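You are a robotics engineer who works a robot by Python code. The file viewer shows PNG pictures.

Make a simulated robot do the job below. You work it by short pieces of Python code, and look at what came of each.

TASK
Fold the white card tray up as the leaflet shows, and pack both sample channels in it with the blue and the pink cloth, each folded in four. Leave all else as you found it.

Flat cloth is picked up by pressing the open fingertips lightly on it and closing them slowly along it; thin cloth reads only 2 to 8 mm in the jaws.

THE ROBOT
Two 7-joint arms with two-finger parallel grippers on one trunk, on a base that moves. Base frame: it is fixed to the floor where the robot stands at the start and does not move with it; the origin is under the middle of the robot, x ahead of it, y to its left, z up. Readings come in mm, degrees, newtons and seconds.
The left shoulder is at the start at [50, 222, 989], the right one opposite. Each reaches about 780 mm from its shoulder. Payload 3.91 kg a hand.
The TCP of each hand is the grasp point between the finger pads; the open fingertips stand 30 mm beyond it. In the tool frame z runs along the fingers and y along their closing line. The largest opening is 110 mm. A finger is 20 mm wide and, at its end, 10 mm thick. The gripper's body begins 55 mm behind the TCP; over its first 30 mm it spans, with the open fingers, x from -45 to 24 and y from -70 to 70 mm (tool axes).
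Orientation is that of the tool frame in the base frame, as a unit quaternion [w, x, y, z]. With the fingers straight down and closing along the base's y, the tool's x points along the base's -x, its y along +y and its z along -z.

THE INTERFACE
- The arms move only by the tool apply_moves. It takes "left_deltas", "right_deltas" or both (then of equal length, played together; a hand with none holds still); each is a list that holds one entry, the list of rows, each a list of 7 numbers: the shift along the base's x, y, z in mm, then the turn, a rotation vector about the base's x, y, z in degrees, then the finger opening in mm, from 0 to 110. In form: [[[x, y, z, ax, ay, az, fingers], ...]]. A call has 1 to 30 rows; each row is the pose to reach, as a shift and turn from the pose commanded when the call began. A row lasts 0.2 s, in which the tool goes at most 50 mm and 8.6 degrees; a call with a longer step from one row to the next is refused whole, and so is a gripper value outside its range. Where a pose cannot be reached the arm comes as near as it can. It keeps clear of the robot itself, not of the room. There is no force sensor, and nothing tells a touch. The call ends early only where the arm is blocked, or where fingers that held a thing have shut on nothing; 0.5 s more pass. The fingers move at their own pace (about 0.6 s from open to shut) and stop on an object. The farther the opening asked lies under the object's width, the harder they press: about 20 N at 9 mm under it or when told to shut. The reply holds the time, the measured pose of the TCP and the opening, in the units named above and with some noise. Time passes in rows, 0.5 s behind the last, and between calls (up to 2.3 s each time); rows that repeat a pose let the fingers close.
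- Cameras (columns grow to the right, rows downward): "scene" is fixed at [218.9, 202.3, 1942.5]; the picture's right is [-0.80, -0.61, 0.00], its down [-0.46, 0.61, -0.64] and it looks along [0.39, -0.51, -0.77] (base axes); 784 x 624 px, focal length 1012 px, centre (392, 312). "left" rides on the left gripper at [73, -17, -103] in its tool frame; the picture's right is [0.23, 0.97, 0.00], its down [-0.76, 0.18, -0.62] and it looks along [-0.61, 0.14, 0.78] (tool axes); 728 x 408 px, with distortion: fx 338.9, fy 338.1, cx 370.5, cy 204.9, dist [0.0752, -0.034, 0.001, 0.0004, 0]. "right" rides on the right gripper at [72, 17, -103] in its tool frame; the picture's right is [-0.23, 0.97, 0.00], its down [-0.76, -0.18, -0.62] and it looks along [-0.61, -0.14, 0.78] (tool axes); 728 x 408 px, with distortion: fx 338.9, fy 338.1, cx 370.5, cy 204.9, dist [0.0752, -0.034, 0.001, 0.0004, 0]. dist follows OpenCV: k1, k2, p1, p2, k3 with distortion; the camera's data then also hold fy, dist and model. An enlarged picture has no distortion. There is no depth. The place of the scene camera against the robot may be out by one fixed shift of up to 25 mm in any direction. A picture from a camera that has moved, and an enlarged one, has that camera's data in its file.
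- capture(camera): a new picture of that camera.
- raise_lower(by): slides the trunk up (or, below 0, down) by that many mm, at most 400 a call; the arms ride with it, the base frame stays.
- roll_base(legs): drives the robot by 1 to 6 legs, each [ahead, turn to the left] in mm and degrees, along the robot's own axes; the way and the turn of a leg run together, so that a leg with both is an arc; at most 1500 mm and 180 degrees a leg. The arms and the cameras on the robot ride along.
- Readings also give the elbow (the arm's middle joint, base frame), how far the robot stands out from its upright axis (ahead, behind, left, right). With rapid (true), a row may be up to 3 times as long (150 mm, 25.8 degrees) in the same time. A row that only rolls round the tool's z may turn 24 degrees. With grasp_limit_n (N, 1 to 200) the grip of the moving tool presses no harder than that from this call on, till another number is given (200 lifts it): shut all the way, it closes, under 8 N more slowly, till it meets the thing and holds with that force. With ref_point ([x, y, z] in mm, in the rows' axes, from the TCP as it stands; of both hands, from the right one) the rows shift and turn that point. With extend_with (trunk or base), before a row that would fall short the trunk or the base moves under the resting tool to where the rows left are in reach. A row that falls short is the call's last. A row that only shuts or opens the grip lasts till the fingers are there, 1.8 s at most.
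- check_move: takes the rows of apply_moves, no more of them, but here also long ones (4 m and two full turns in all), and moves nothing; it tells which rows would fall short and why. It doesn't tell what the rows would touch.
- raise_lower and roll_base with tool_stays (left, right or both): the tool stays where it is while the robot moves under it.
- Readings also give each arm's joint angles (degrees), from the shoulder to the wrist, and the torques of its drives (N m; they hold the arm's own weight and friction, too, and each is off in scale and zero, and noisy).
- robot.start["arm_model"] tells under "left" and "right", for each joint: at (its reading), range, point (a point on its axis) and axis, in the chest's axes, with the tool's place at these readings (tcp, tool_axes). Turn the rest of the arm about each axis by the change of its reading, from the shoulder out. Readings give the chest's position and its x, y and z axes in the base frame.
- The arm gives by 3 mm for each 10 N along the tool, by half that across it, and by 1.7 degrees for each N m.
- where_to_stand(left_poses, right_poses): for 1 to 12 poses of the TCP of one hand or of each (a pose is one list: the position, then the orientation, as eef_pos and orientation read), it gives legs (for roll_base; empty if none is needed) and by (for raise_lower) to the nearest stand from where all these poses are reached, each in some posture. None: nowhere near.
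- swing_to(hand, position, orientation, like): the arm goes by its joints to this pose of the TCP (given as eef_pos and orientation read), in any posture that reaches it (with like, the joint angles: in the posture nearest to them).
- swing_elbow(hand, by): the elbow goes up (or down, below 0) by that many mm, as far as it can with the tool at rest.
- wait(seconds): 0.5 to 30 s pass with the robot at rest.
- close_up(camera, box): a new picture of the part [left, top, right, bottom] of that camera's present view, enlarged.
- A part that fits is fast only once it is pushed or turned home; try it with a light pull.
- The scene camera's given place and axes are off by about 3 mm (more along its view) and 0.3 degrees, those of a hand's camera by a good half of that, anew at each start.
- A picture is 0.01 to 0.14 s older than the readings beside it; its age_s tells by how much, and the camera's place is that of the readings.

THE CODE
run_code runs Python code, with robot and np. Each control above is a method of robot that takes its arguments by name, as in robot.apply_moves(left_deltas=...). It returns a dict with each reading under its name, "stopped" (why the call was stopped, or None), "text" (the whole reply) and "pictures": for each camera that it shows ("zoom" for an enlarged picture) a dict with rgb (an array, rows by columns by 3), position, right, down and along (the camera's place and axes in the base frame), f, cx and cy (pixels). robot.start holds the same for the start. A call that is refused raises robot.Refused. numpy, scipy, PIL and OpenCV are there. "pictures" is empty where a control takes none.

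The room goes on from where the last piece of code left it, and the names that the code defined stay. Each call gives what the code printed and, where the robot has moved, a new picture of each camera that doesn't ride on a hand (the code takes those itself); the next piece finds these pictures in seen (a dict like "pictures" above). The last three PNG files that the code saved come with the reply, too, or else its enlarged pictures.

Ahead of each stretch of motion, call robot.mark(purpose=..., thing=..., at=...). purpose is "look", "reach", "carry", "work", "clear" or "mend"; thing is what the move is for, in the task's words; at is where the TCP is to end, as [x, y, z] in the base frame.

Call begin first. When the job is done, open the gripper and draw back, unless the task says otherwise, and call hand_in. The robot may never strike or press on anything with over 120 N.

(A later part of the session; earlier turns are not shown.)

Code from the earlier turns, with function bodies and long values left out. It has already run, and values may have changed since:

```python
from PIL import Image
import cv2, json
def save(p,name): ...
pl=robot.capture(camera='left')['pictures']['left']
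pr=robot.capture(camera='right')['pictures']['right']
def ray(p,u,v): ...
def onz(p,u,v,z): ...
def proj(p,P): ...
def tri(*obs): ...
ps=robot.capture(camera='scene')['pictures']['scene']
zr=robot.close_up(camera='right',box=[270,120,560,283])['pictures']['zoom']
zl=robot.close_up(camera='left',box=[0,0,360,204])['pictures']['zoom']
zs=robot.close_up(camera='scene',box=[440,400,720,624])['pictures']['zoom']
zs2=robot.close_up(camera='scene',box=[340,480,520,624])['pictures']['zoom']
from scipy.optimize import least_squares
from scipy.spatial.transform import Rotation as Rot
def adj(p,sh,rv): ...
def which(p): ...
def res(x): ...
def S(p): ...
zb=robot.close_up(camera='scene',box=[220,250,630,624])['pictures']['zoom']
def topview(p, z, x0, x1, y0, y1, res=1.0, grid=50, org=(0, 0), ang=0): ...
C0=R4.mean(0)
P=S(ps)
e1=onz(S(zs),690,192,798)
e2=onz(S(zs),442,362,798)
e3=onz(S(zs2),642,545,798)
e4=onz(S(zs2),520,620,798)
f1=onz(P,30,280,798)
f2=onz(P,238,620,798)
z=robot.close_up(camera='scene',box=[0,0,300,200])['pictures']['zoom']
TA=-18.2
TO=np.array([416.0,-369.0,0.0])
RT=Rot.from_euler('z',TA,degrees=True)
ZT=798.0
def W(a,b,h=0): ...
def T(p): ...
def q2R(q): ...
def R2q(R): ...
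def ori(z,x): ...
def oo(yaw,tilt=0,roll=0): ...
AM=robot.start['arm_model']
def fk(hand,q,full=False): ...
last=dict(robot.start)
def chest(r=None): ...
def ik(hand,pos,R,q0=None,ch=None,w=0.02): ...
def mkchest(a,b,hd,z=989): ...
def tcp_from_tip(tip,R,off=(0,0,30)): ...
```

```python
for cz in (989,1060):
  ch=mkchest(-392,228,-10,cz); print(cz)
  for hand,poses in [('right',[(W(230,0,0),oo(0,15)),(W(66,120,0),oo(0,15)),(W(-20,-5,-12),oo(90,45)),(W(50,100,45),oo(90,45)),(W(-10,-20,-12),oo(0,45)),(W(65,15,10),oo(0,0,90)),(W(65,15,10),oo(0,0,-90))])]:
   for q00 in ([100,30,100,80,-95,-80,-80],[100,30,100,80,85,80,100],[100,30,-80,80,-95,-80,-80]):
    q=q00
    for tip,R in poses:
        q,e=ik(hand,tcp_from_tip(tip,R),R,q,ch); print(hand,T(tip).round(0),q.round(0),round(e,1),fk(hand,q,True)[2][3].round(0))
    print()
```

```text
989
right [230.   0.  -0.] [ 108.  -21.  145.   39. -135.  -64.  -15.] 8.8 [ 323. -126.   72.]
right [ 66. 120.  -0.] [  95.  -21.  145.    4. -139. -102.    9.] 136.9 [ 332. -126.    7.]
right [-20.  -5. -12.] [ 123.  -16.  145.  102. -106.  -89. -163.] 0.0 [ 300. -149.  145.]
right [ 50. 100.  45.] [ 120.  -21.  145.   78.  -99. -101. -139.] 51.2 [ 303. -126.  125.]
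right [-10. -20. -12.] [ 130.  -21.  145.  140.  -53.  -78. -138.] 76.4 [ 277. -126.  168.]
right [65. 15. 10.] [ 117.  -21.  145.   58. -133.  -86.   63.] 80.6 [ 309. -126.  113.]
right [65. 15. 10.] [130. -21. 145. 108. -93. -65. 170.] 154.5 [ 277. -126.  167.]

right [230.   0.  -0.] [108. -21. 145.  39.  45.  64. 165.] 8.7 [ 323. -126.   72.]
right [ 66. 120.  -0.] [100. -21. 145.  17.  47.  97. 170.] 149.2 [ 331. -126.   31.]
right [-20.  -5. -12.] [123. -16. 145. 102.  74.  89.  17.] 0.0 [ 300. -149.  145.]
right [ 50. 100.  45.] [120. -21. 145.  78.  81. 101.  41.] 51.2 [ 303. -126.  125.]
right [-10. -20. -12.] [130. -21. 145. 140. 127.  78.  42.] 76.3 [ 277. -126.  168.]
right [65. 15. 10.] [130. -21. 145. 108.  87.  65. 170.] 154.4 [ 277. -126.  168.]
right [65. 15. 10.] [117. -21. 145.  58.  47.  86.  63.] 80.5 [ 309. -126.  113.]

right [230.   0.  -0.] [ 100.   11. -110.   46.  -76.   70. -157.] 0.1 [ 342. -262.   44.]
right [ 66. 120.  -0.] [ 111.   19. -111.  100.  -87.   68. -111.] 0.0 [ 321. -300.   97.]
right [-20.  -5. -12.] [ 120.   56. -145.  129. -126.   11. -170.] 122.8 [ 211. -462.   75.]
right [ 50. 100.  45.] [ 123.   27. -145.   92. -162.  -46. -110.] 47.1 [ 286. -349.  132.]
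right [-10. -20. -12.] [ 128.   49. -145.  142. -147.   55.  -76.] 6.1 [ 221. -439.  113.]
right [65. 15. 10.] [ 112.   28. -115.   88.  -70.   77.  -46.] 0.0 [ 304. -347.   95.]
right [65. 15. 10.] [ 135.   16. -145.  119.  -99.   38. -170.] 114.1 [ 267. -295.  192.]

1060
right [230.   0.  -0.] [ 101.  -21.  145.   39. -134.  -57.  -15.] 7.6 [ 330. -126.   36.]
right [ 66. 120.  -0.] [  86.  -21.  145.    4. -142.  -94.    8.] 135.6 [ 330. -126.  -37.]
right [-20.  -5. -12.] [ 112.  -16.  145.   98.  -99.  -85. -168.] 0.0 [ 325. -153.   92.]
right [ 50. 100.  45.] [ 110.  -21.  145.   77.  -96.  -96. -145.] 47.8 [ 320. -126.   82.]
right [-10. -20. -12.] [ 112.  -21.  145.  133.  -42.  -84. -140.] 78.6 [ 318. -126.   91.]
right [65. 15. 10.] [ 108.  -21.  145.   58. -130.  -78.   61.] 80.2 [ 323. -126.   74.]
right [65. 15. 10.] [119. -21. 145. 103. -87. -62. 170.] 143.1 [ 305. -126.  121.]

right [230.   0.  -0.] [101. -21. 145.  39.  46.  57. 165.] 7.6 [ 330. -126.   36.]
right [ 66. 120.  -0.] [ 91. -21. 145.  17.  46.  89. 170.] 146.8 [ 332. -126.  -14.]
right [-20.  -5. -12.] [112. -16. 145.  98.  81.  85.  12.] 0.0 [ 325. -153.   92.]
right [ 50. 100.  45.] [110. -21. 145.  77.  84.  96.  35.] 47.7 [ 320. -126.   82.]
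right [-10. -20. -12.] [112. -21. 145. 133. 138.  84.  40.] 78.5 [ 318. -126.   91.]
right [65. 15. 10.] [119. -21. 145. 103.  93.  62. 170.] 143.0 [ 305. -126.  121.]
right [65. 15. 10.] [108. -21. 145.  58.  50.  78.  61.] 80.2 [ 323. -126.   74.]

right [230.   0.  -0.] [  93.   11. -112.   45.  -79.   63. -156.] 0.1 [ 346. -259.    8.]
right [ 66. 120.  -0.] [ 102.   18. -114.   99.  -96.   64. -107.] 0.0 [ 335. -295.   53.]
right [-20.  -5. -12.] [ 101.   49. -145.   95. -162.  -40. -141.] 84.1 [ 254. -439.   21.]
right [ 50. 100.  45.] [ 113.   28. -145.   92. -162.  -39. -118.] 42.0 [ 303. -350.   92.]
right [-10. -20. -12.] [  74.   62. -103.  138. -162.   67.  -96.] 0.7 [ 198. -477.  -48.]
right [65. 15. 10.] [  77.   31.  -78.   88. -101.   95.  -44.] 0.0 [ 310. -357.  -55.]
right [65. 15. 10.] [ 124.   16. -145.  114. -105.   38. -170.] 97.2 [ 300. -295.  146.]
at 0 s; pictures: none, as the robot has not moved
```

```python
cmd={}; GR={'left':110,'right':110}
def meas(h,r=None):
    r=r or last; return np.array(r[h+'_eef_pos'],float),q2R(r[h+'_orientation'])
def upd(r,reset=False):
    global last
    last=r
    if reset:
        for h in('left','right'): cmd[h]=meas(h,r)
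def tipT(h):
    p,R=meas(h); return T(p+R.apply([0,0,30]))
def rep():
    for h in('left','right'):
        p,R=meas(h); cp,cR=cmd[h]
        print(h,'tip',tipT(h).round(1),'err',RT.inv().apply(p-cp).round(1),np.degrees((RT.inv()*R*cR.inv()*RT).as_rotvec()).round(1),'gap',last[h+'_finger_gap'],'q',np.round(last[h+'_joint angles']).astype(int).tolist(),'tq',last[h+'_joint torques'])
    print('stopped',last['stopped'],'clock',last['clock'],'chest',last['chest position'])
robot.mark(purpose='reach',thing='white card tray',at=W(230,0,30).tolist())
r=robot.roll_base(legs=[[120,-28]]); upd(r,True); print(r['text']); rep()
print(T(r['chest position']))
```

```text
clock: 1.9
left_eef_pos: [456.3, -244.6, 988.4]
left_orientation: [-0.002, 0.244, 0.97, 0.0]
left_finger_gap: 109.8
left_joint angles: [118.9, 7.2, -90.8, 80.4, 118.1, -97.3, 74.6]
left_joint torques: [10.82, 2.57, 5.39, -1.95, -0.18, 0.09, -0.03]
left_elbow: [503.0, 36.0, 1132.0]
right_eef_pos: [178.4, -490.3, 1005.3]
right_orientation: [0.0, 0.242, 0.97, 0.0]
right_finger_gap: 109.8
right_joint angles: [23.4, 127.6, -3.0, 116.9, 131.6, -93.9, 19.3]
right_joint torques: [2.0, 9.08, 5.15, -3.71, -0.15, 0.06, 0.03]
right_elbow: [-102.0, -432.0, 1163.0]
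trunk travel left (down, up): [-231.0, 252.0]
robot x, y, heading: [115.7, -30.1, -27.8]
stands out: [450.0, 290.0, 300.0, 530.0]
chest position: [116.2, -29.0, 988.8]
chest axes: [[0.8828, -0.4698, 0.0001], [0.4698, 0.8828, -0.0002], [0.0, 0.0003, 1.0]]
left tip [ -0.7 130.8 160.4] err [0. 0. 0.] [ 0. -0.  0.] gap 109.8 q [119, 7, -91, 80, 118, -97, 75] tq [10.82, 2.57, 5.39, -1.95, -0.18, 0.09, -0.03]
right tip [-187.8 -189.4  177.3] err [0. 0. 0.] [0. 0. 0.] gap 109.8 q [23, 128, -3, 117, 132, -94, 19] tq [2.0, 9.08, 5.15, -3.71, -0.15, 0.06, 0.03]
stopped None clock 1.9 chest [116.2, -29.0, 988.8]
[-390.99549334  229.35248895  190.8       ]
at 2 s; pictures: scene
```

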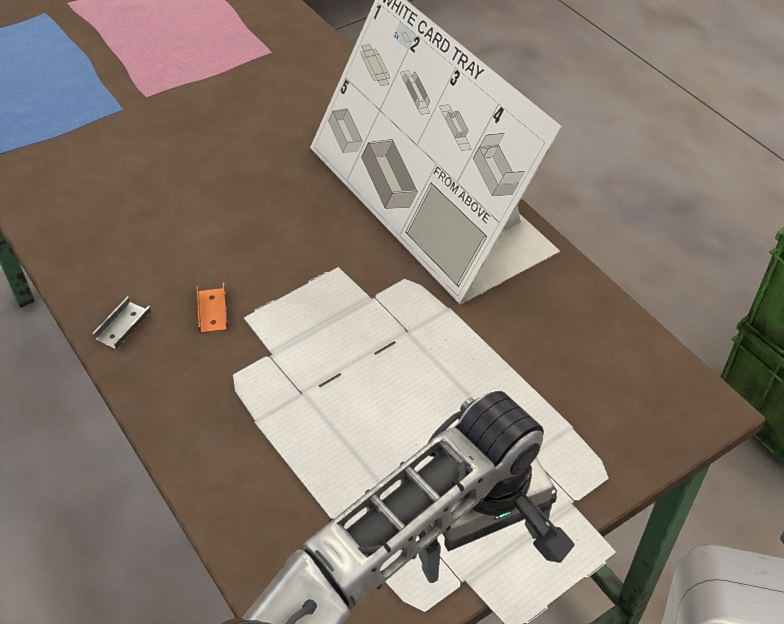

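```python
def cap(c): return robot.capture(camera=c)['pictures'][c]
def zoom(c,box): return robot.close_up(camera=c,box=box)['pictures']['zoom']
pl1=cap('left'); save(pl1,'l.png'); pr1=cap('right'); save(pr1,'r.png')
zh=zoom('scene',[380,370,620,624]); save(zh,'h.png')
```

```text
at 2 s; pictures: l.png, r.png, h.png
```

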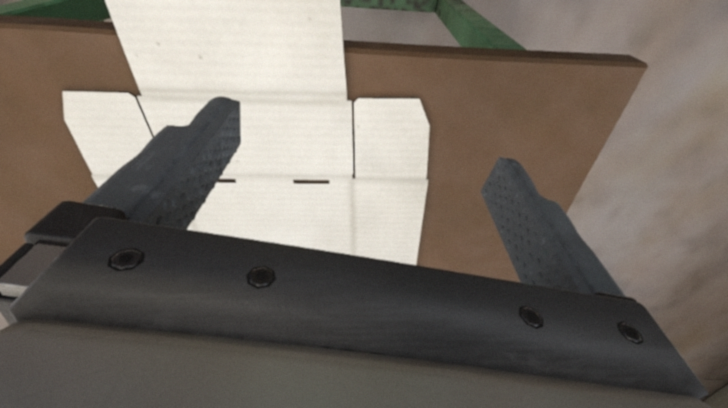

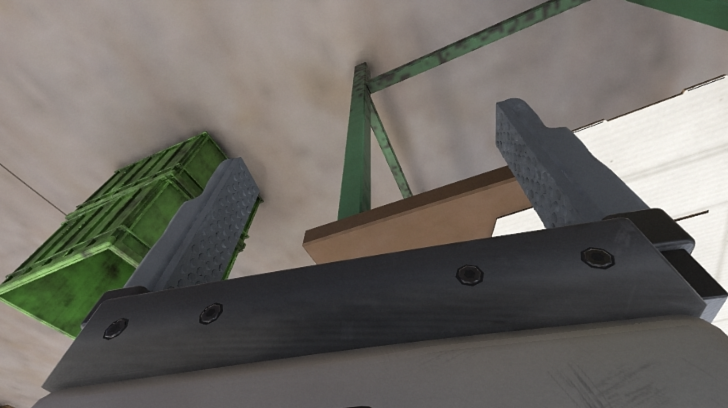

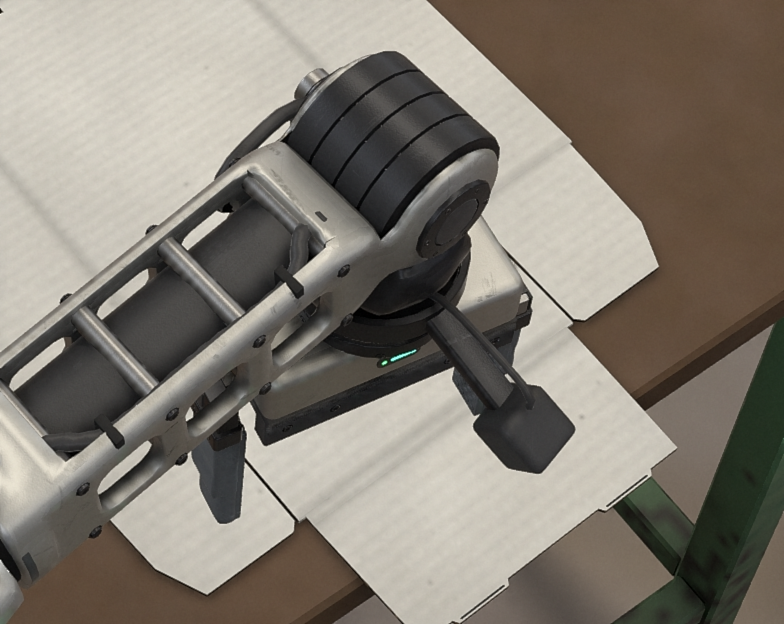

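```python
zl2=zoom('left',[250,60,490,195]); save(zl2,'a.png')
zl3=zoom('left',[40,20,280,155]); save(zl3,'b.png')
zr3=zoom('right',[488,60,728,195]); save(zr3,'c.png')
```

```text
at 2 s; pictures: a.png, b.png, c.png
```

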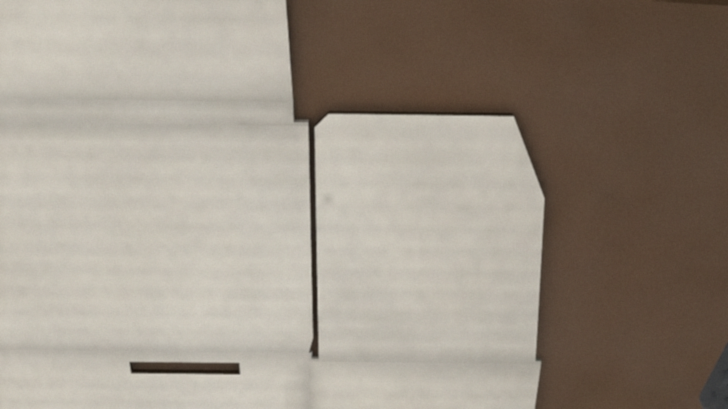

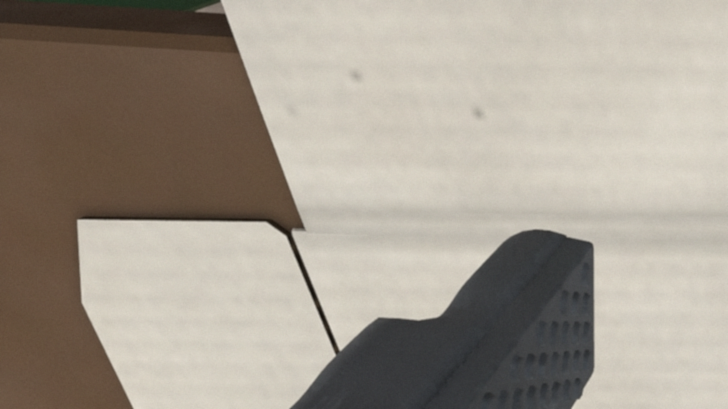

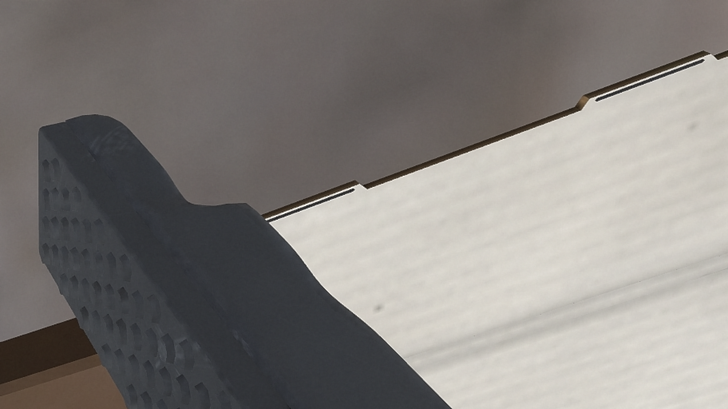

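```python
obs=[ [(zs,492,426),(zr,211,76)], [(zs,471,218),(zr,67,222),(zl3,77,219)], [(zs,452,168),(zr,48,260),(zl3,81,302)], [(zs,387,280),(zr,181,225),(zl3,267,221)],
 [(zs,255,159),(zr,192,346)], [(zs,322,410),(zr,332,179),(zl3,478,113),(zr3,378,307)], [(zs,384,389),(zr,269,160),(zl3,355,76)], [(zs,212,577),(zr,546,132),(zr3,692,127)],
 [(zs2,369,572),(zl,287,238),(zl2,514,117)], [(zs2,522,462),(zl,150,182),(zr,588,239),(zl2,329,114)], [(zs2,347,230),(zl,135,324),(zl2,317,357)], [(zs2,410,170),(zl,73,312),(zl2,239,368)], [(zs2,462,388),(zl,148,233),(zl2,327,199)],
 [(zs2,278,526),(zl2,545,198)],[(zs2,131,377),(zl2,541,361)],[(zs2,508,102),(zl2,131,368)]]
def which(p): 
    for i,g in enumerate([(zs,zs2),(zr,),(zl,),(zl2,zl3),(zr3,)]):
        if any(p is q for q in g): return i
def res(x):
    z=x[0]; cam=x[1:31].reshape(5,6); P=x[31:].reshape(-1,2); r=[]
    for ob,xy in zip(obs,P):
        for p,u,v in ob:
            c=cam[which(p)]
            r+=list((proj(adj(p,c[:3],c[3:]),[*xy,z])-[u,v])/1.5)
    r+=list(cam[0,:3]/14)+list(cam[0,3:]/0.25)
    for i in(1,2,3,4): r+=list(cam[i,:3]/1.3)+list(cam[i,3:]/0.2)
    r+=list((cam[2,:3]-cam[3,:3])/0.8)+list((cam[1,:3]-cam[4,:3])/0.8)
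    return r
x0=np.r_[800,np.zeros(30),np.concatenate([onz(*o[0],800)[:2] for o in obs])]
s=least_squares(res,x0); print(s.x[0],s.x[1:31].reshape(5,6).round(2),s.cost)
print(np.sqrt(np.diag(np.linalg.inv(s.jac.T@s.jac)))[:7])
SC=s.x[1:7].copy(); ZC=s.x[0]
R4=np.array([T(onz(S(p),u,v,ZC))[:2] for p,u,v in [(zs,255,159),(zs2,347,230),(zb,186,239),(zb,362,135)]])
d=(R4[2]+R4[3]-R4[0]-R4[1])/2; print(R4.mean(0),np.degrees(np.arctan2(d[1],d[0])),np.linalg.norm(d))
print('edge',T(onz(zl3,20,37,ZC-2)),T(onz(zl3,20,25,ZC-4)),T(onz(pl1,630,67,ZC-2)))
```

```text
801.7595015652731 [[ 1.646e+01 -2.500e-01 -6.010e+00 -0.000e+00 -1.000e-02 -0.000e+00]
 [-9.600e-01  9.700e-01  9.000e-01  1.500e-01  0.000e+00 -1.000e-02]
 [ 8.300e-01 -6.900e-01 -6.900e-01  1.400e-01 -1.200e-01  1.900e-01]
 [ 6.700e-01 -1.150e+00 -9.300e-01 -3.000e-02 -2.000e-02  1.000e-01]
 [-6.800e-01  8.700e-01  7.700e-01  8.000e-02 -6.000e-02  1.000e-01]] 12.003791572570247
[1.65421624 4.66214414 4.48122604 5.65446878 0.20653934 0.21109736
 0.14359898]
[258.92725582  34.04683603] 2.4252424867826985 264.9791073503676
edge [   0.34691011 -118.25992632    1.75950157] [  -2.04530215 -118.45400843   -0.24049843] [  3.66560222 341.78862807   1.75950157]
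at 2 s; pictures: none, as the robot has not moved
```

```python
ZT=800.0
TIP=np.array([0,0,30.])
def K(a,b,h,R=None,g=None,v=40,n=None,off=TIP): return dict(p=W(a,b,h),R=R,g=g,v=v,n=n,off=np.array(off,float))
def expand(hand,keys,start=None):
    "keys -> list of (tcp,R,grip); the point 'off' of the tool moves straight between keys"
    p,R,g=start or (*cmd[hand],GR[hand]); out=[]
    for k in keys:
        if isinstance(k,int): out+=[(p,R,g)]*k; continue
        R1=k['R'] if k['R'] is not None else R; g1=k['g'] if k['g'] is not None else g
        off=k['off']; t0=p+R.apply(off); t1=k['p']; p1=t1-R1.apply(off)
        rv=(R1*R.inv()).as_rotvec(); ang=np.degrees(np.linalg.norm(rv))
        ax=R.inv().apply(rv); 
        n=k['n'] or max(1,int(np.ceil(max(np.linalg.norm(t1-t0)/k['v'],np.linalg.norm(p1-p)/46,ang/8.2))))
        for i in range(1,n+1):
            s=i/n; Ri=Rot.from_rotvec(rv*s)*R
            out.append((t0+(t1-t0)*s-Ri.apply(off),Ri,g+(g1-g)*s))
        p,R,g=p1,R1,g1
    return out
def rows_of(hand,seq):
    p0,R0=cmd[hand]
    return [[*map(float,p-p0),*map(float,np.degrees((R*R0.inv()).as_rotvec())),float(np.clip(g,0,110))] for p,R,g in seq]
def pad(seqs):
    n=max(len(s) for s in seqs.values())
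    return {h:s+[s[-1]]*(n-len(s)) for h,s in seqs.items()},n
def play(seqs,check=False,**kw):
    seqs,n=pad(seqs)
    if check:
        if n>30:
            idx=np.unique(np.round(np.linspace(0,n-1,30)).astype(int)); seqs={h:[s[i] for i in idx] for h,s in seqs.items()}
        r=robot.check_move(**{h+'_deltas':[rows_of(h,s)] for h,s in seqs.items()}); print(n,'rows;',r['text']); return r
    m=int(np.ceil(n/30)); cuts=np.round(np.linspace(0,n,m+1)).astype(int)
    for i,j in zip(cuts[:-1],cuts[1:]):
        r=robot.apply_moves(**{h+'_deltas':[rows_of(h,s[i:j])] for h,s in seqs.items()},**kw)
        upd(r)
        if r['stopped']:
            print('STOPPED',r['stopped']); print(r['text']); 
            for h in seqs: cmd[h]=meas(h); GR[h]=seqs[h][j-1][2]
            return False
        for h,s in seqs.items(): cmd[h]=s[j-1][:2]; GR[h]=s[j-1][2]
    return True
def go(left=None,right=None,check=False,**kw):
    seqs={h:expand(h,k) for h,k in(('left',left),('right',right)) if k}
    return play(seqs,check,**kw)
def mark(purpose,thing,a,b,h): robot.mark(purpose=purpose,thing=thing,at=[float(x) for x in W(a,b,h)])
# blank frame
BC=np.array([259.0,34.0]); BA=2.4
def B(u,v,c=None,ang=None):
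    c=BC if c is None else c; t=np.radians(BA if ang is None else ang)
    return np.array(c)+[u*np.cos(t)-v*np.sin(t),u*np.sin(t)+v*np.cos(t)]
pp=B(-35,-30); print(pp)
L=[K(-20,400,70,oo(-90,42),0)]
Rr=[K(60,-120,130,oo(BA,5),70),K(*pp,25,oo(BA,15),50)]
go(left=L,right=Rr,check=True)
```

```text
[225.28697056   2.56066722]
13 rows; right hand would fall short: row 10, 11, 12, 13 (row 10: joint 1, 2 at its end (1 is at the shoulder); short by 14.0 mm and 0.0 degrees; another posture of the arm reaches the last pose; with extend_with the robot looks for a place from which the rows are in reach)
at 2 s; pictures: scene
```

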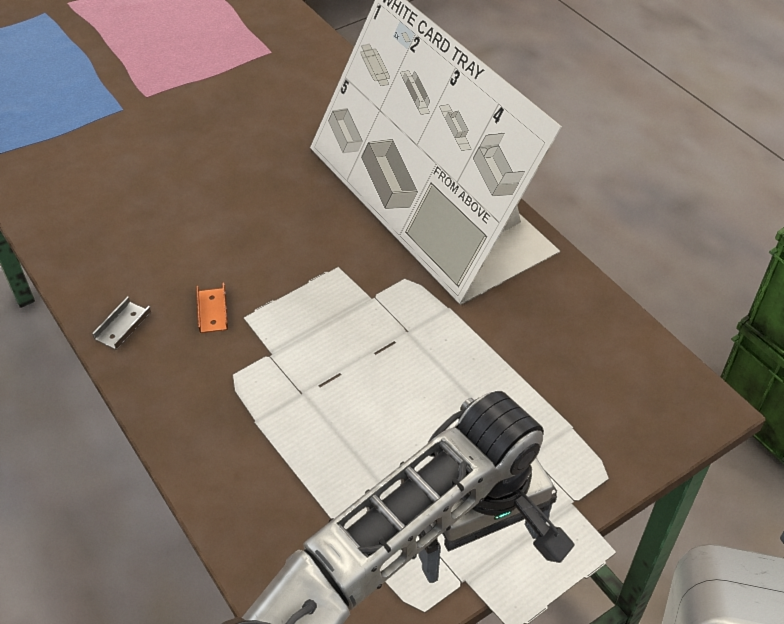

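```python
mark('reach','white card tray',-20,400,70)
go(left=L)
Rp=oo(BA,15); tgt=W(pp[0]-10,pp[1],75)-Rp.apply(TIP)
q,e=ik('right',tgt,Rp,[100,20,-100,60,100,-75,25]); print(q,e)
mark('reach','white card tray',*pp,30)
r=robot.swing_to(hand='right',position=tgt.tolist(),orientation=R2q(Rp),like=q.tolist()); upd(r); cmd['right']=(tgt,Rp); rep()
pr2=cap('right'); save(pr2,'r.png')
```

```text
[ 104.9491924    14.94636929 -100.30082127   50.54253406   99.33656361
  -80.48491411   22.88779744] 0.0042822166494151355
left tip [-19.6 399.2  70. ] err [ 0.2 -0.8  0. ] [-0.1 -0.1  0.2] gap 0.0 q [90, 91, -80, 125, 126, -69, -50] tq [4.67, 0.3, 5.55, -0.16, 0.29, 0.4, -0.03]
right tip [215.5   2.5  75.2] err [ 0.2 -0.1  0.2] [-0.   0.   0.1] gap 109.8 q [102, 15, -94, 50, 94, -83, 23] tq [16.1, 0.76, 5.59, -1.53, -0.15, 0.17, -0.04]
stopped None clock 8.9 chest [116.5, -29.3, 988.9]
at 9 s; pictures: scene, r.png
```

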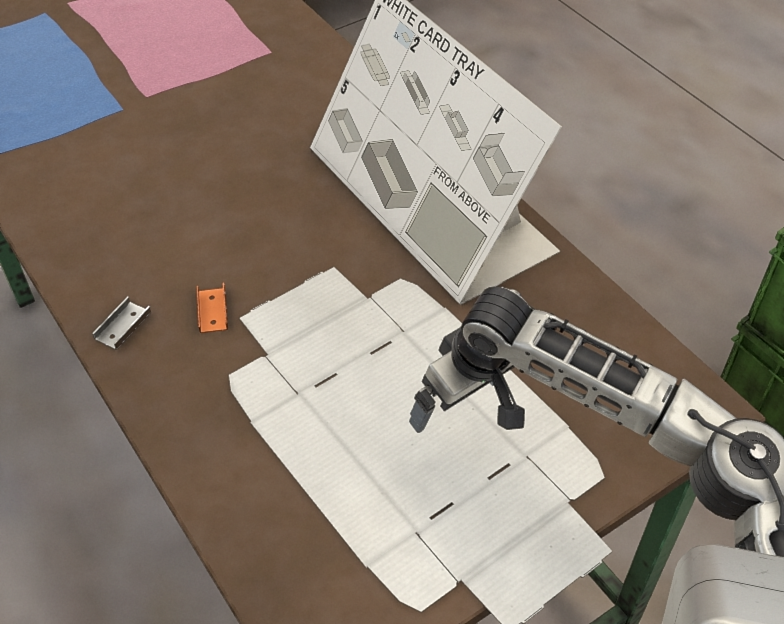

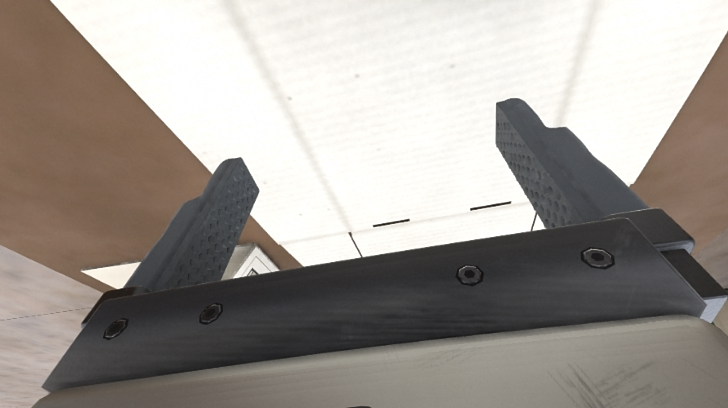

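```python
def tv(p,h,a0,a1,b0,b1,res=0.6,grid=20): return topview(p,ZT+h,a0,a1,b0,b1,res,grid,TO[:2],TA)
def slots(p,h=2,box=(-60,600,-200,360),res=0.5,thr=0.55):
    im=tv(p,h,*box,res,0).astype(float).mean(2)
    bg=cv2.medianBlur(im.astype(np.uint8),41).astype(float)
    m=((im<thr*bg)&(bg>140)).astype(np.uint8)
    n,lab,st,cen=cv2.connectedComponentsWithStats(m); out=[]
    for i in range(1,n):
        ys,xs=np.nonzero(lab==i)
        if len(ys)<150: continue
        (cx,cy),(w,hh),an=cv2.minAreaRect(np.c_[xs,ys].astype('f4')); l,t=max(w,hh)*res,min(w,hh)*res
        if 31<l<41 and t<7: out.append([box[1]-cy*res,box[3]-cx*res])
    return np.array(out)
def fit2(model,pts):
    m=np.array(model,float); p=np.array(pts,float); mc,pc=m.mean(0),p.mean(0); H=(m-mc).T@(p-pc)
    t=np.arctan2(H[0,1]-H[1,0],H[0,0]+H[1,1]); Rm=np.array([[np.cos(t),-np.sin(t)],[np.sin(t),np.cos(t)]])
    c=pc-Rm@mc; return c,np.degrees(t),(m@Rm.T+c-p).round(1)
zb1=S(zoom('scene',[220,250,630,624]))
sl=slots(zb1); print(sl, slots(S(zb)), slots(pr2))
```

```text
[[391.62075806  -3.02737427]
 [387.47525024  91.54431152]
 [136.96743774 -15.25143433]
 [132.66040039  79.52911377]] [[388.13818359  -7.95443726]
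 [384.32568359  87.0317688 ]
 [133.40234375 -19.00427246]
 [129.55444336  76.00195312]] [[425.98971558 135.52738953]
 [389.29292297  -4.73727417]
 [384.9719696   89.44985962]]
at 9 s; pictures: 035_zoom.png
```

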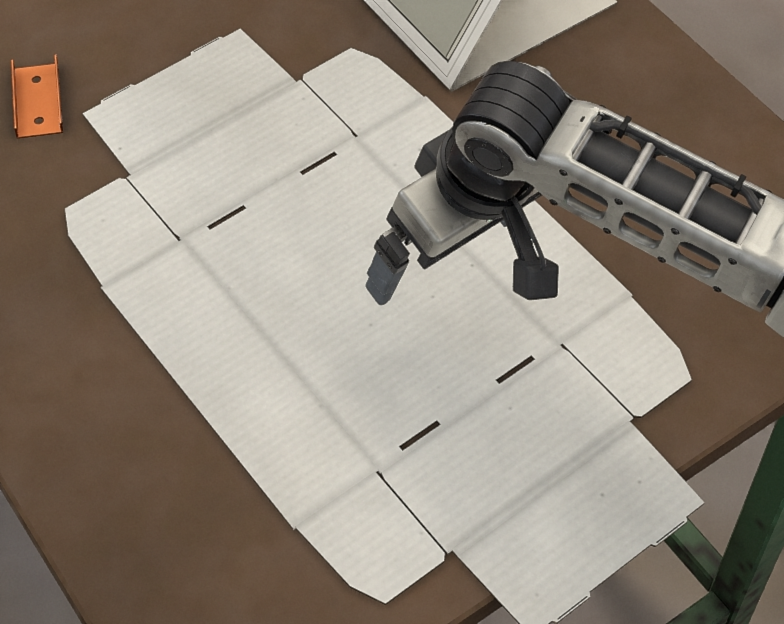

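```python
SL=[[127.5,-47.4],[127.5,47.4],[-127.5,-47.4],[-127.5,47.4]]
BC,BA,e=fit2(SL,sl); print(BC,BA,e)
pp=B(-35,-30)
mark('reach','white card tray',*pp,32)
go(right=[K(*pp,15,oo(BA,15),50,v=20),K(*pp,1.5,v=7)]); rep()
```

```text
[262.18096161  38.19865417] 2.7035479941863967 [[ 0.2 -0.1]
 [-0.2  0. ]
 [ 0.1  0.1]
 [-0.1  0. ]]
left tip [-19.9 399.4  70.2] err [-0.  -0.5  0.2] [-0.1 -0.2  0.1] gap 0.0 q [90, 91, -80, 125, 126, -69, -50] tq [4.19, -0.06, 5.51, -0.08, 0.26, 0.45, -0.04]
right tip [228.9   6.8   5.3] err [0.3 0.3 3.8] [-0.  -0.1 -0.2] gap 49.8 q [96, 13, -97, 47, 92, -76, 22] tq [13.07, 1.03, 3.88, -0.31, -0.11, 0.26, 0.11]
stopped None clock 10.4 chest [116.1, -29.0, 988.9]
at 10 s; pictures: scene
```

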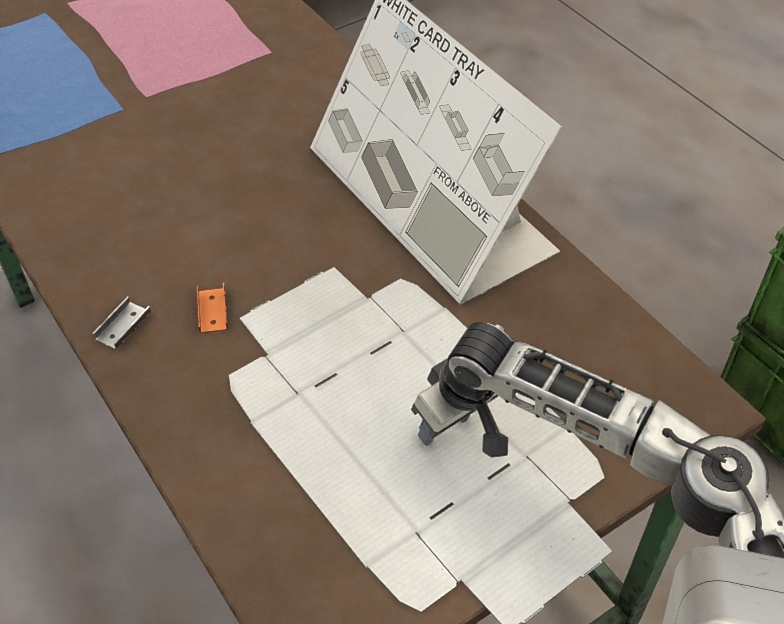

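```python
p=cap('left'); save(p,'l.png')
z=S(zoom('scene',[620,480,784,624])); save(z,'t.png')
cp,cR=chest()
for zz in (1000,1050,1100,1150,1200):
    print(zz,[ (cR.T@(onz(S(ps),u,v,zz)-cp)).round(0) for u,v in [(682,550),(668,610),(720,545),(784,560)]])
```

```text
1000 [array([ 306., -203.,   11.]), array([ 258., -154.,   11.]), array([ 294., -242.,   11.]), array([ 254., -290.,   11.])]
1050 [array([ 289., -179.,   61.]), array([ 244., -132.,   61.]), array([ 278., -215.,   61.]), array([ 240., -261.,   61.])]
1100 [array([ 273., -154.,  111.]), array([ 231., -110.,  111.]), array([ 262., -188.,  111.]), array([ 226., -231.,  111.])]
1150 [array([ 256., -129.,  161.]), array([217., -88., 161.]), array([ 247., -161.,  161.]), array([ 213., -202.,  161.])]
1200 [array([ 240., -104.,  211.]), array([203., -66., 211.]), array([ 231., -134.,  211.]), array([ 199., -173.,  211.])]
at 10 s; pictures: l.png, t.png
```

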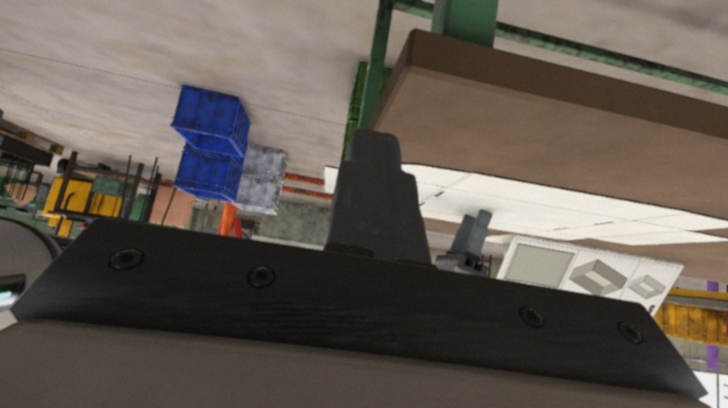

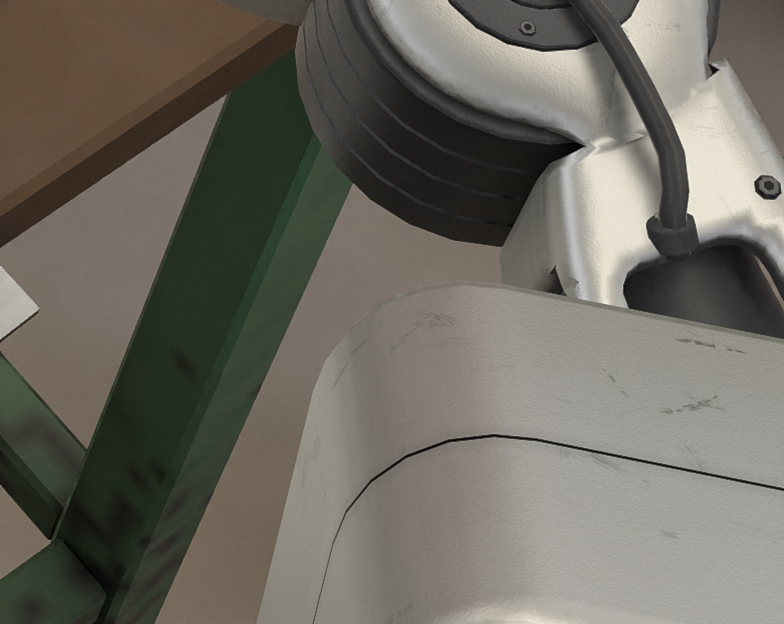

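```python
for u,v in [(57,258),(30,228),(0,220),(45,280)]:
    o,d=ray(p,u,v); t=((cp-o)[:2]@d[:2])/(d[:2]@d[:2]); X=o+t*d; print((u,v),(cR.T@(X-cp)).round(0),T(X).round(0))
z=zoom('left',[0,170,200,340]); save(z,'l.png')
```

```text
(57, 258) [130. -51. -32.] [-272.  157.  157.]
(30, 228) [105. -48. -57.] [-296.  164.  132.]
(0, 220) [ 84. -43. -60.] [-315.  172.  129.]
(45, 280) [127. -51. -11.] [-275.  158.  178.]
at 10 s; pictures: l.png
```

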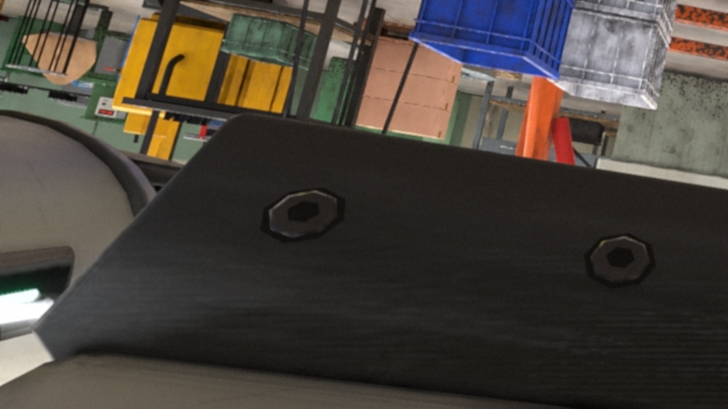

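```python
pg=B(-35,-30,[96,150],0)
mark('carry','white card tray',*pg,32)
go(right=[K(*(pp+(pg-pp)*0.05),2.5,oo(BA,15),n=1),K(*(pp+(pg-pp)*0.95),2.5,oo(0,15),v=22),K(*pg,2.5,n=1)]); rep()
zb1=S(zoom('scene',[260,300,690,624])); save(zb1,'a.png')
print(slots(zb1)); p=cap('left'); save(p,'l.png'); p=cap('right'); print(slots(p))
```

```text
left tip [-19.7 399.3  70.1] err [ 0.2 -0.7  0.1] [-0.  -0.1  0.1] gap 0.0 q [90, 91, -80, 125, 127, -69, -50] tq [4.8, -0.19, 5.58, -0.18, 0.28, 0.42, -0.03]
right tip [ 62.2 119.2   5.5] err [ 1.  -0.8  2.9] [-0.1 -0.3  0.1] gap 49.8 q [103, 22, -100, 101, 86, -78, 70] tq [9.86, -0.12, 5.03, -0.23, 0.42, 0.14, -0.04]
stopped None clock 13.0 chest [116.3, -29.2, 988.0]
[[233.5 190. ]
 [232.5  95. ]]
[]
at 13 s; pictures: scene, a.png, l.png
```

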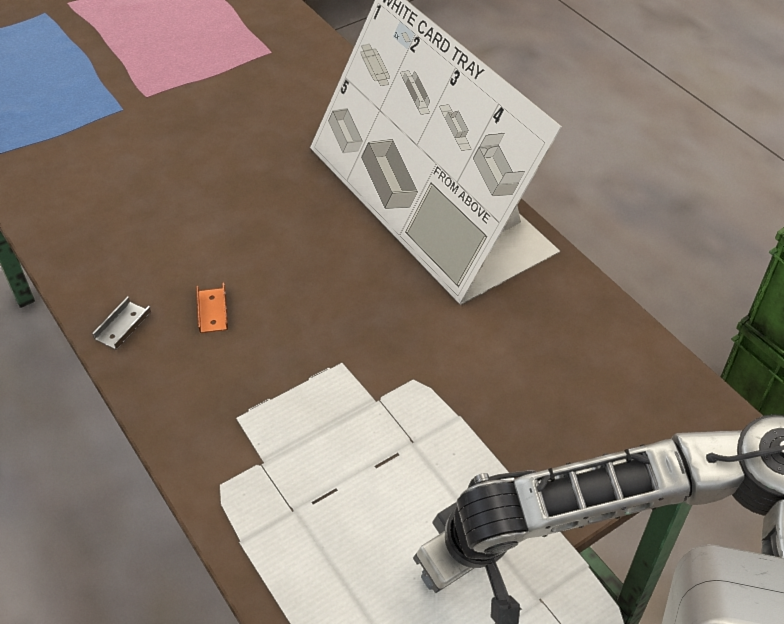

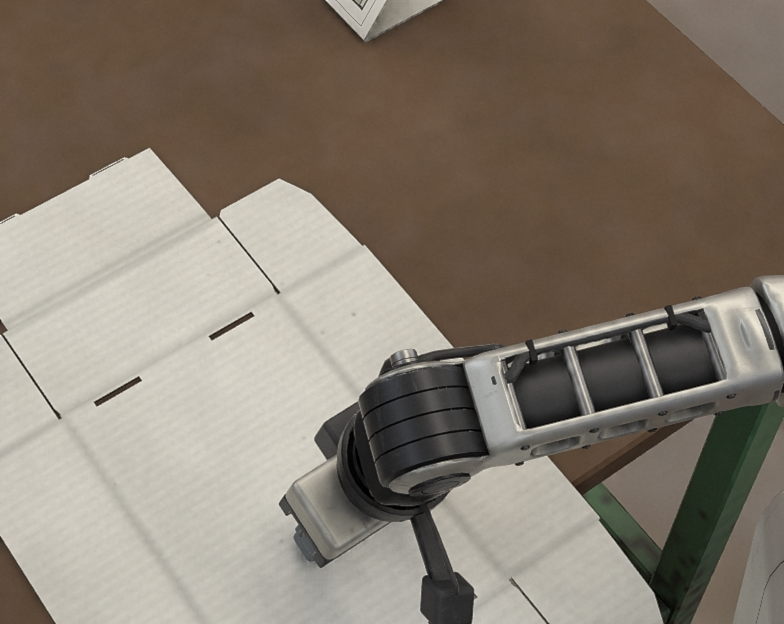

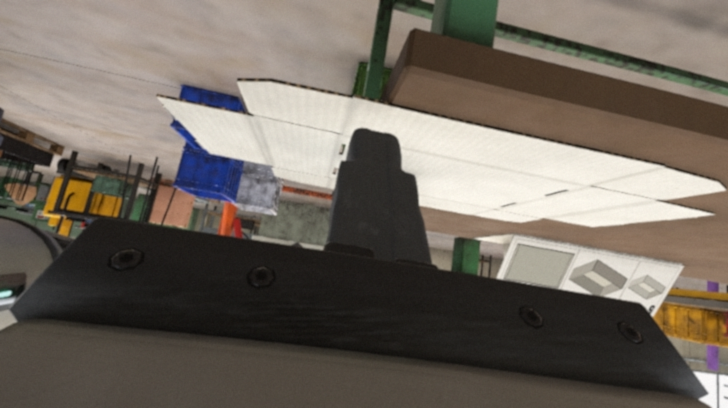

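```python
z=zoom('left',[270,10,490,200]); save(z,'a.png'); zl4=z
BC,BA,e=fit2([[127.5,47.4],[127.5,-47.4]],[[233.5,190],[232.5,95]]); print(BC,BA)
im=z['rgb'].copy()
def dot(im,p,X,c=(255,0,0)): 
    u,v=proj(p,X); cv2.circle(im,(int(round(u)),int(round(v))),3,c,-1)
for uv in [(-131.5,168.5),(-132,92),(-127.5,65),(-127.5,29),(-100,168.5),(-60,168.5)]: dot(im,z,W(*B(*uv),2.5))
for b in (358,340,320,300): dot(im,z,W(0,b,0),(0,255,0))
Image.fromarray(im).save('a.png')
```

```text
[105.50706312 143.84203091] -0.6030911943805325
at 13 s; pictures: a.png
```

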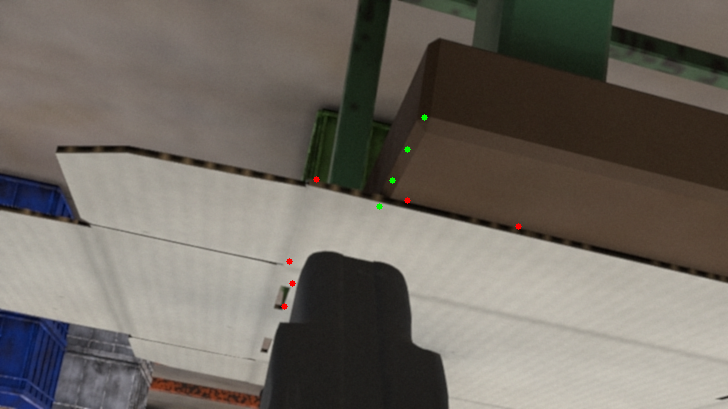

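```python
KC=(-10,0,30)
def wallK(bh,sgn,th,a,phi=48,eng=20,L=78,hh=1.5,**kw):
    "key for the fingertip's upper corner while a wall hinged at b=bh (lying toward sgn*b) stands at th degrees"
    t=np.radians(th); f=np.radians(phi)
    if th<phi: y,z=L*np.cos(t)-eng*np.cos(f),L*np.sin(t)-eng*np.sin(f)
    else: y,z=(L-eng)*np.cos(t),(L-eng)*np.sin(t)
    y+=1.5*np.sin(t); z+=hh-1.5*np.cos(t)
    return K(a,bh+sgn*y,z,off=KC,**kw)
bh=235.5
mark('reach','white card tray',-23,330,5)
Lk=[K(-23,bh+78+22,10,oo(-90,42),off=KC,v=35),K(-23,bh+78+4,-17,off=KC,v=18),K(-23,bh+78-13.4,-17,off=KC,v=10)]
go(left=Lk,right=[K(*pg,1.0,n=3)])
mark('work','white card tray',-5,bh+57,68)
Lk=[wallK(bh,1,th,np.interp(th,[36,70],[-23,0]),n=1) for th in (4,12,20,28,36,44,52,60)]
go(left=Lk); rep()
p=cap('left'); save(p,'l.png'); p=cap('right'); save(p,'r.png')
```

```text
left tip [ -7.4 273.9  43.2] err [-0.6  0.6 -1. ] [ 0.3  0.1 -0. ] gap 0.0 q [89, 68, -85, 127, 109, -55, -26] tq [9.41, -1.64, 7.45, 0.57, 0.41, 1.61, 0.0]
right tip [ 61.8 119.1   6. ] err [ 0.7 -1.   4.9] [ 0.1 -0.2  0.1] gap 49.0 q [103, 22, -100, 101, 86, -78, 70] tq [8.74, -0.59, 4.53, -0.25, 0.32, 0.58, -0.08]
stopped None clock 16.9 chest [116.2, -29.0, 988.8]
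at 17 s; pictures: scene, l.png, r.png
```

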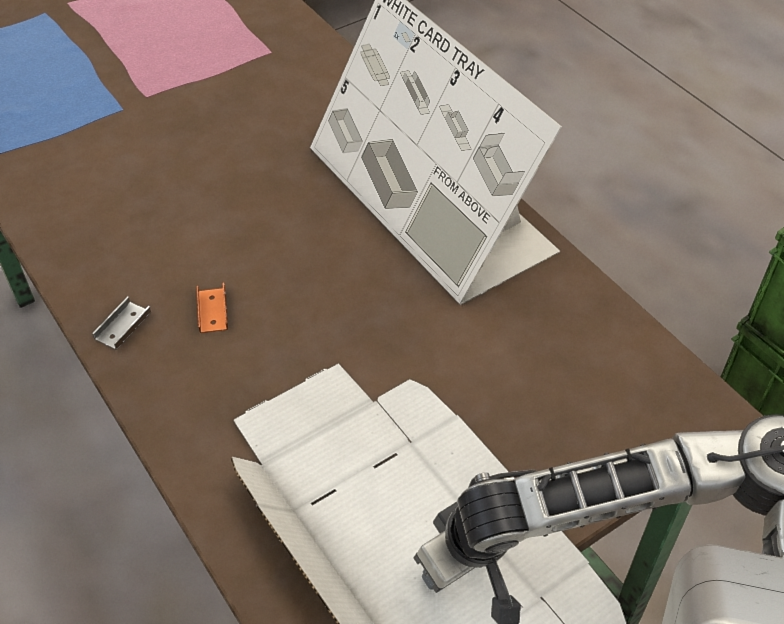

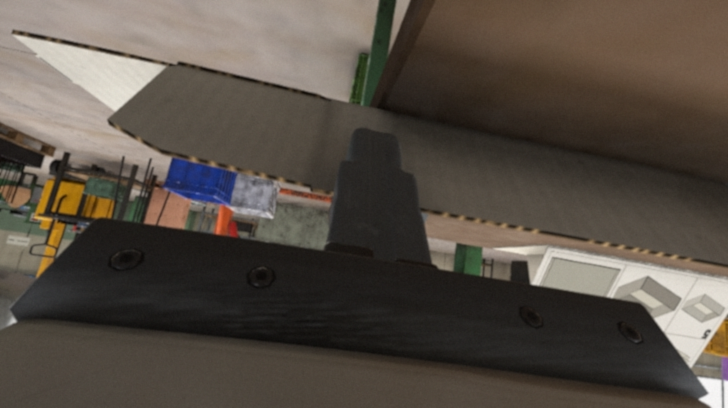

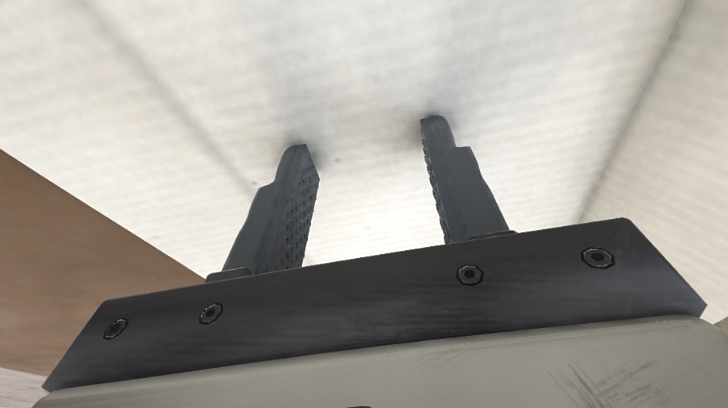

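```python
def rot_about(P,p0,ax,deg): return Rot.from_rotvec(np.array(ax,float)*np.radians(deg)).apply(np.array(P,float)-p0)+p0
def tray_model(st):
    "panels in the tray's frame; st: wL,wR (side walls), eNL.. (ears), N,F (end walls), fN,fF (flaps)"
    out={'base':np.array([[134.5,90.5,0],[134.5,-90.5,0],[-134.5,-90.5,0],[-134.5,90.5,0]],float)}
    for sn,sg in(('L',1),('R',-1)):
        th=st.get('w'+sn,0); hp=np.array([0,sg*90.5,0.])
        wall=[[131.5,sg*90.5,0],[131.5,sg*168.5,0],[-131.5,sg*168.5,0],[-131.5,sg*90.5,0]]
        out['w'+sn]=rot_about(wall,hp,[sg,0,0],th)
        for en,eg in(('F',1),('N',-1)):
            ear=np.array([[131.5,92.5,0],[213,92.5,0],[216.5,96.5,0],[216.5,150.5,0],[191,162.5,0],[131.5,166.5,0]])*[eg,sg,1]
            ear=rot_about(ear,np.array([eg*131.5,0,0]),[0,-eg,0],st.get('e'+en+sn,0))
            out['e'+en+sn]=rot_about(ear,hp,[sg,0,0],th)
    for en,eg in(('F',1),('N',-1)):
        ew=np.array([[134.5,91,0],[213.5,91,0],[213.5,-91,0],[134.5,-91,0]])*[eg,1,1]
        fl=np.array([[219.5,87,0],[296.5,84,0],[296.5,-84,0],[219.5,-87,0]])*[eg,1,1]
        f=st.get('f'+en,0)
        fl=rot_about(fl,np.array([eg*219.5,0,0]),[0,-eg,0],f/2); fl=rot_about(fl,np.array([eg*213.5,0,0]),[0,-eg,0],f/2)
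        out[en]=rot_about(ew,np.array([eg*134.5,0,0]),[0,-eg,0],st.get(en,0)); out['f'+en]=rot_about(fl,np.array([eg*134.5,0,0]),[0,-eg,0],st.get(en,0))
        for sg in(1,-1): out['s'+en+str(sg)]=np.array([[eg*127.5,sg*29.4,1],[eg*127.5,sg*65.4,1]])
    return out
def B3(P,c=None,ang=None,h0=1.7): 
    P=np.atleast_2d(P); return np.array([W(*B(u,v,c,ang),h+h0) for u,v,h in P])
def overlay(p,st,name,c=None,ang=None):
    im=p['rgb'].copy()
    for k,P in tray_model(st).items():
        X=B3(P,c,ang); X=np.concatenate([np.linspace(X[i],X[(i+1)%len(X)],14) for i in range(len(X))])
        for x in X:
            if (x-p['position'])@p['along']>30 and (x-p['position'])@p['along']/np.linalg.norm(x-p['position'])>0.55:
                u,v=proj(p,x); cv2.circle(im,(int(round(u)),int(round(v))),1,(255,0,0),-1)
    Image.fromarray(im).save(name)
def fit_state(st,names,obs,fitpose=False):
    "obs: (picture,panel,vertex,u,v)"
    def f(x):
        s=dict(st); s.update(zip(names,x[3:])); m=tray_model(s); r=[]
        for p,k,i,u,v in obs: r+=list(proj(p,B3(m[k][i],x[:2],x[2])[0])-[u,v])
        return np.r_[r,(x[:3]-[*BC,BA])*(0.05 if fitpose else 50)]
    s=least_squares(f,[*BC,BA]+[st.get(n,0) for n in names]); print('pose',s.x[:3].round(1),dict(zip(names,s.x[3:].round(1))),'res',s.fun[:-3].round(0)); return s.x
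mark('work','white card tray',0,bh+5,70)
go(left=[wallK(bh,1,th,0,n=1) for th in (70,80,90,100,108,115)]); rep()
z1=S(zoom('scene',[200,340,560,624])); save(z1,'a.png')
go(left=[wallK(bh,1,th,0,n=1) for th in (100,85,72)]); rep()
z2=S(zoom('scene',[200,340,560,624])); save(z2,'b.png'); print(slots(z1),slots(z2))
p=cap('left'); save(p,'l.png')
```

```text
left tip [ -0.4 220.9  49.3] err [-0.5  1.1  1.3] [ 0.  -0.2  0.2] gap 0.0 q [92, 57, -88, 124, 104, -52, -17] tq [8.96, -1.72, 6.13, 0.65, 0.03, 1.15, -0.01]
right tip [ 61.5 119.3   5.4] err [ 0.4 -0.7  4.3] [-0.  -0.3  0.3] gap 49.4 q [103, 22, -100, 101, 86, -78, 70] tq [9.31, -0.2, 4.71, -0.48, 0.12, 0.51, 0.01]
stopped None clock 18.5 chest [116.1, -28.9, 989.0]
left tip [ -0.5 262.1  49.5] err [-0.6 -0.1 -0. ] [-0.1 -0.1  0.2] gap 0.0 q [91, 65, -86, 125, 109, -54, -24] tq [8.05, -0.44, 6.31, 0.24, 0.15, 0.63, -0.07]
right tip [ 61.5 119.3   5.4] err [ 0.4 -0.7  4.3] [-0.  -0.3  0.3] gap 49.4 q [103, 22, -100, 101, 86, -78, 70] tq [9.55, -0.23, 4.71, -0.65, 0.08, 0.37, 0.06]
stopped None clock 19.5 chest [116.1, -29.1, 989.0]
[[233.48306274  96.49945068]] [[233.46777344  96.49899292]
 [230.36434937 191.70530701]]
at 20 s; pictures: scene, a.png, b.png, l.png
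```

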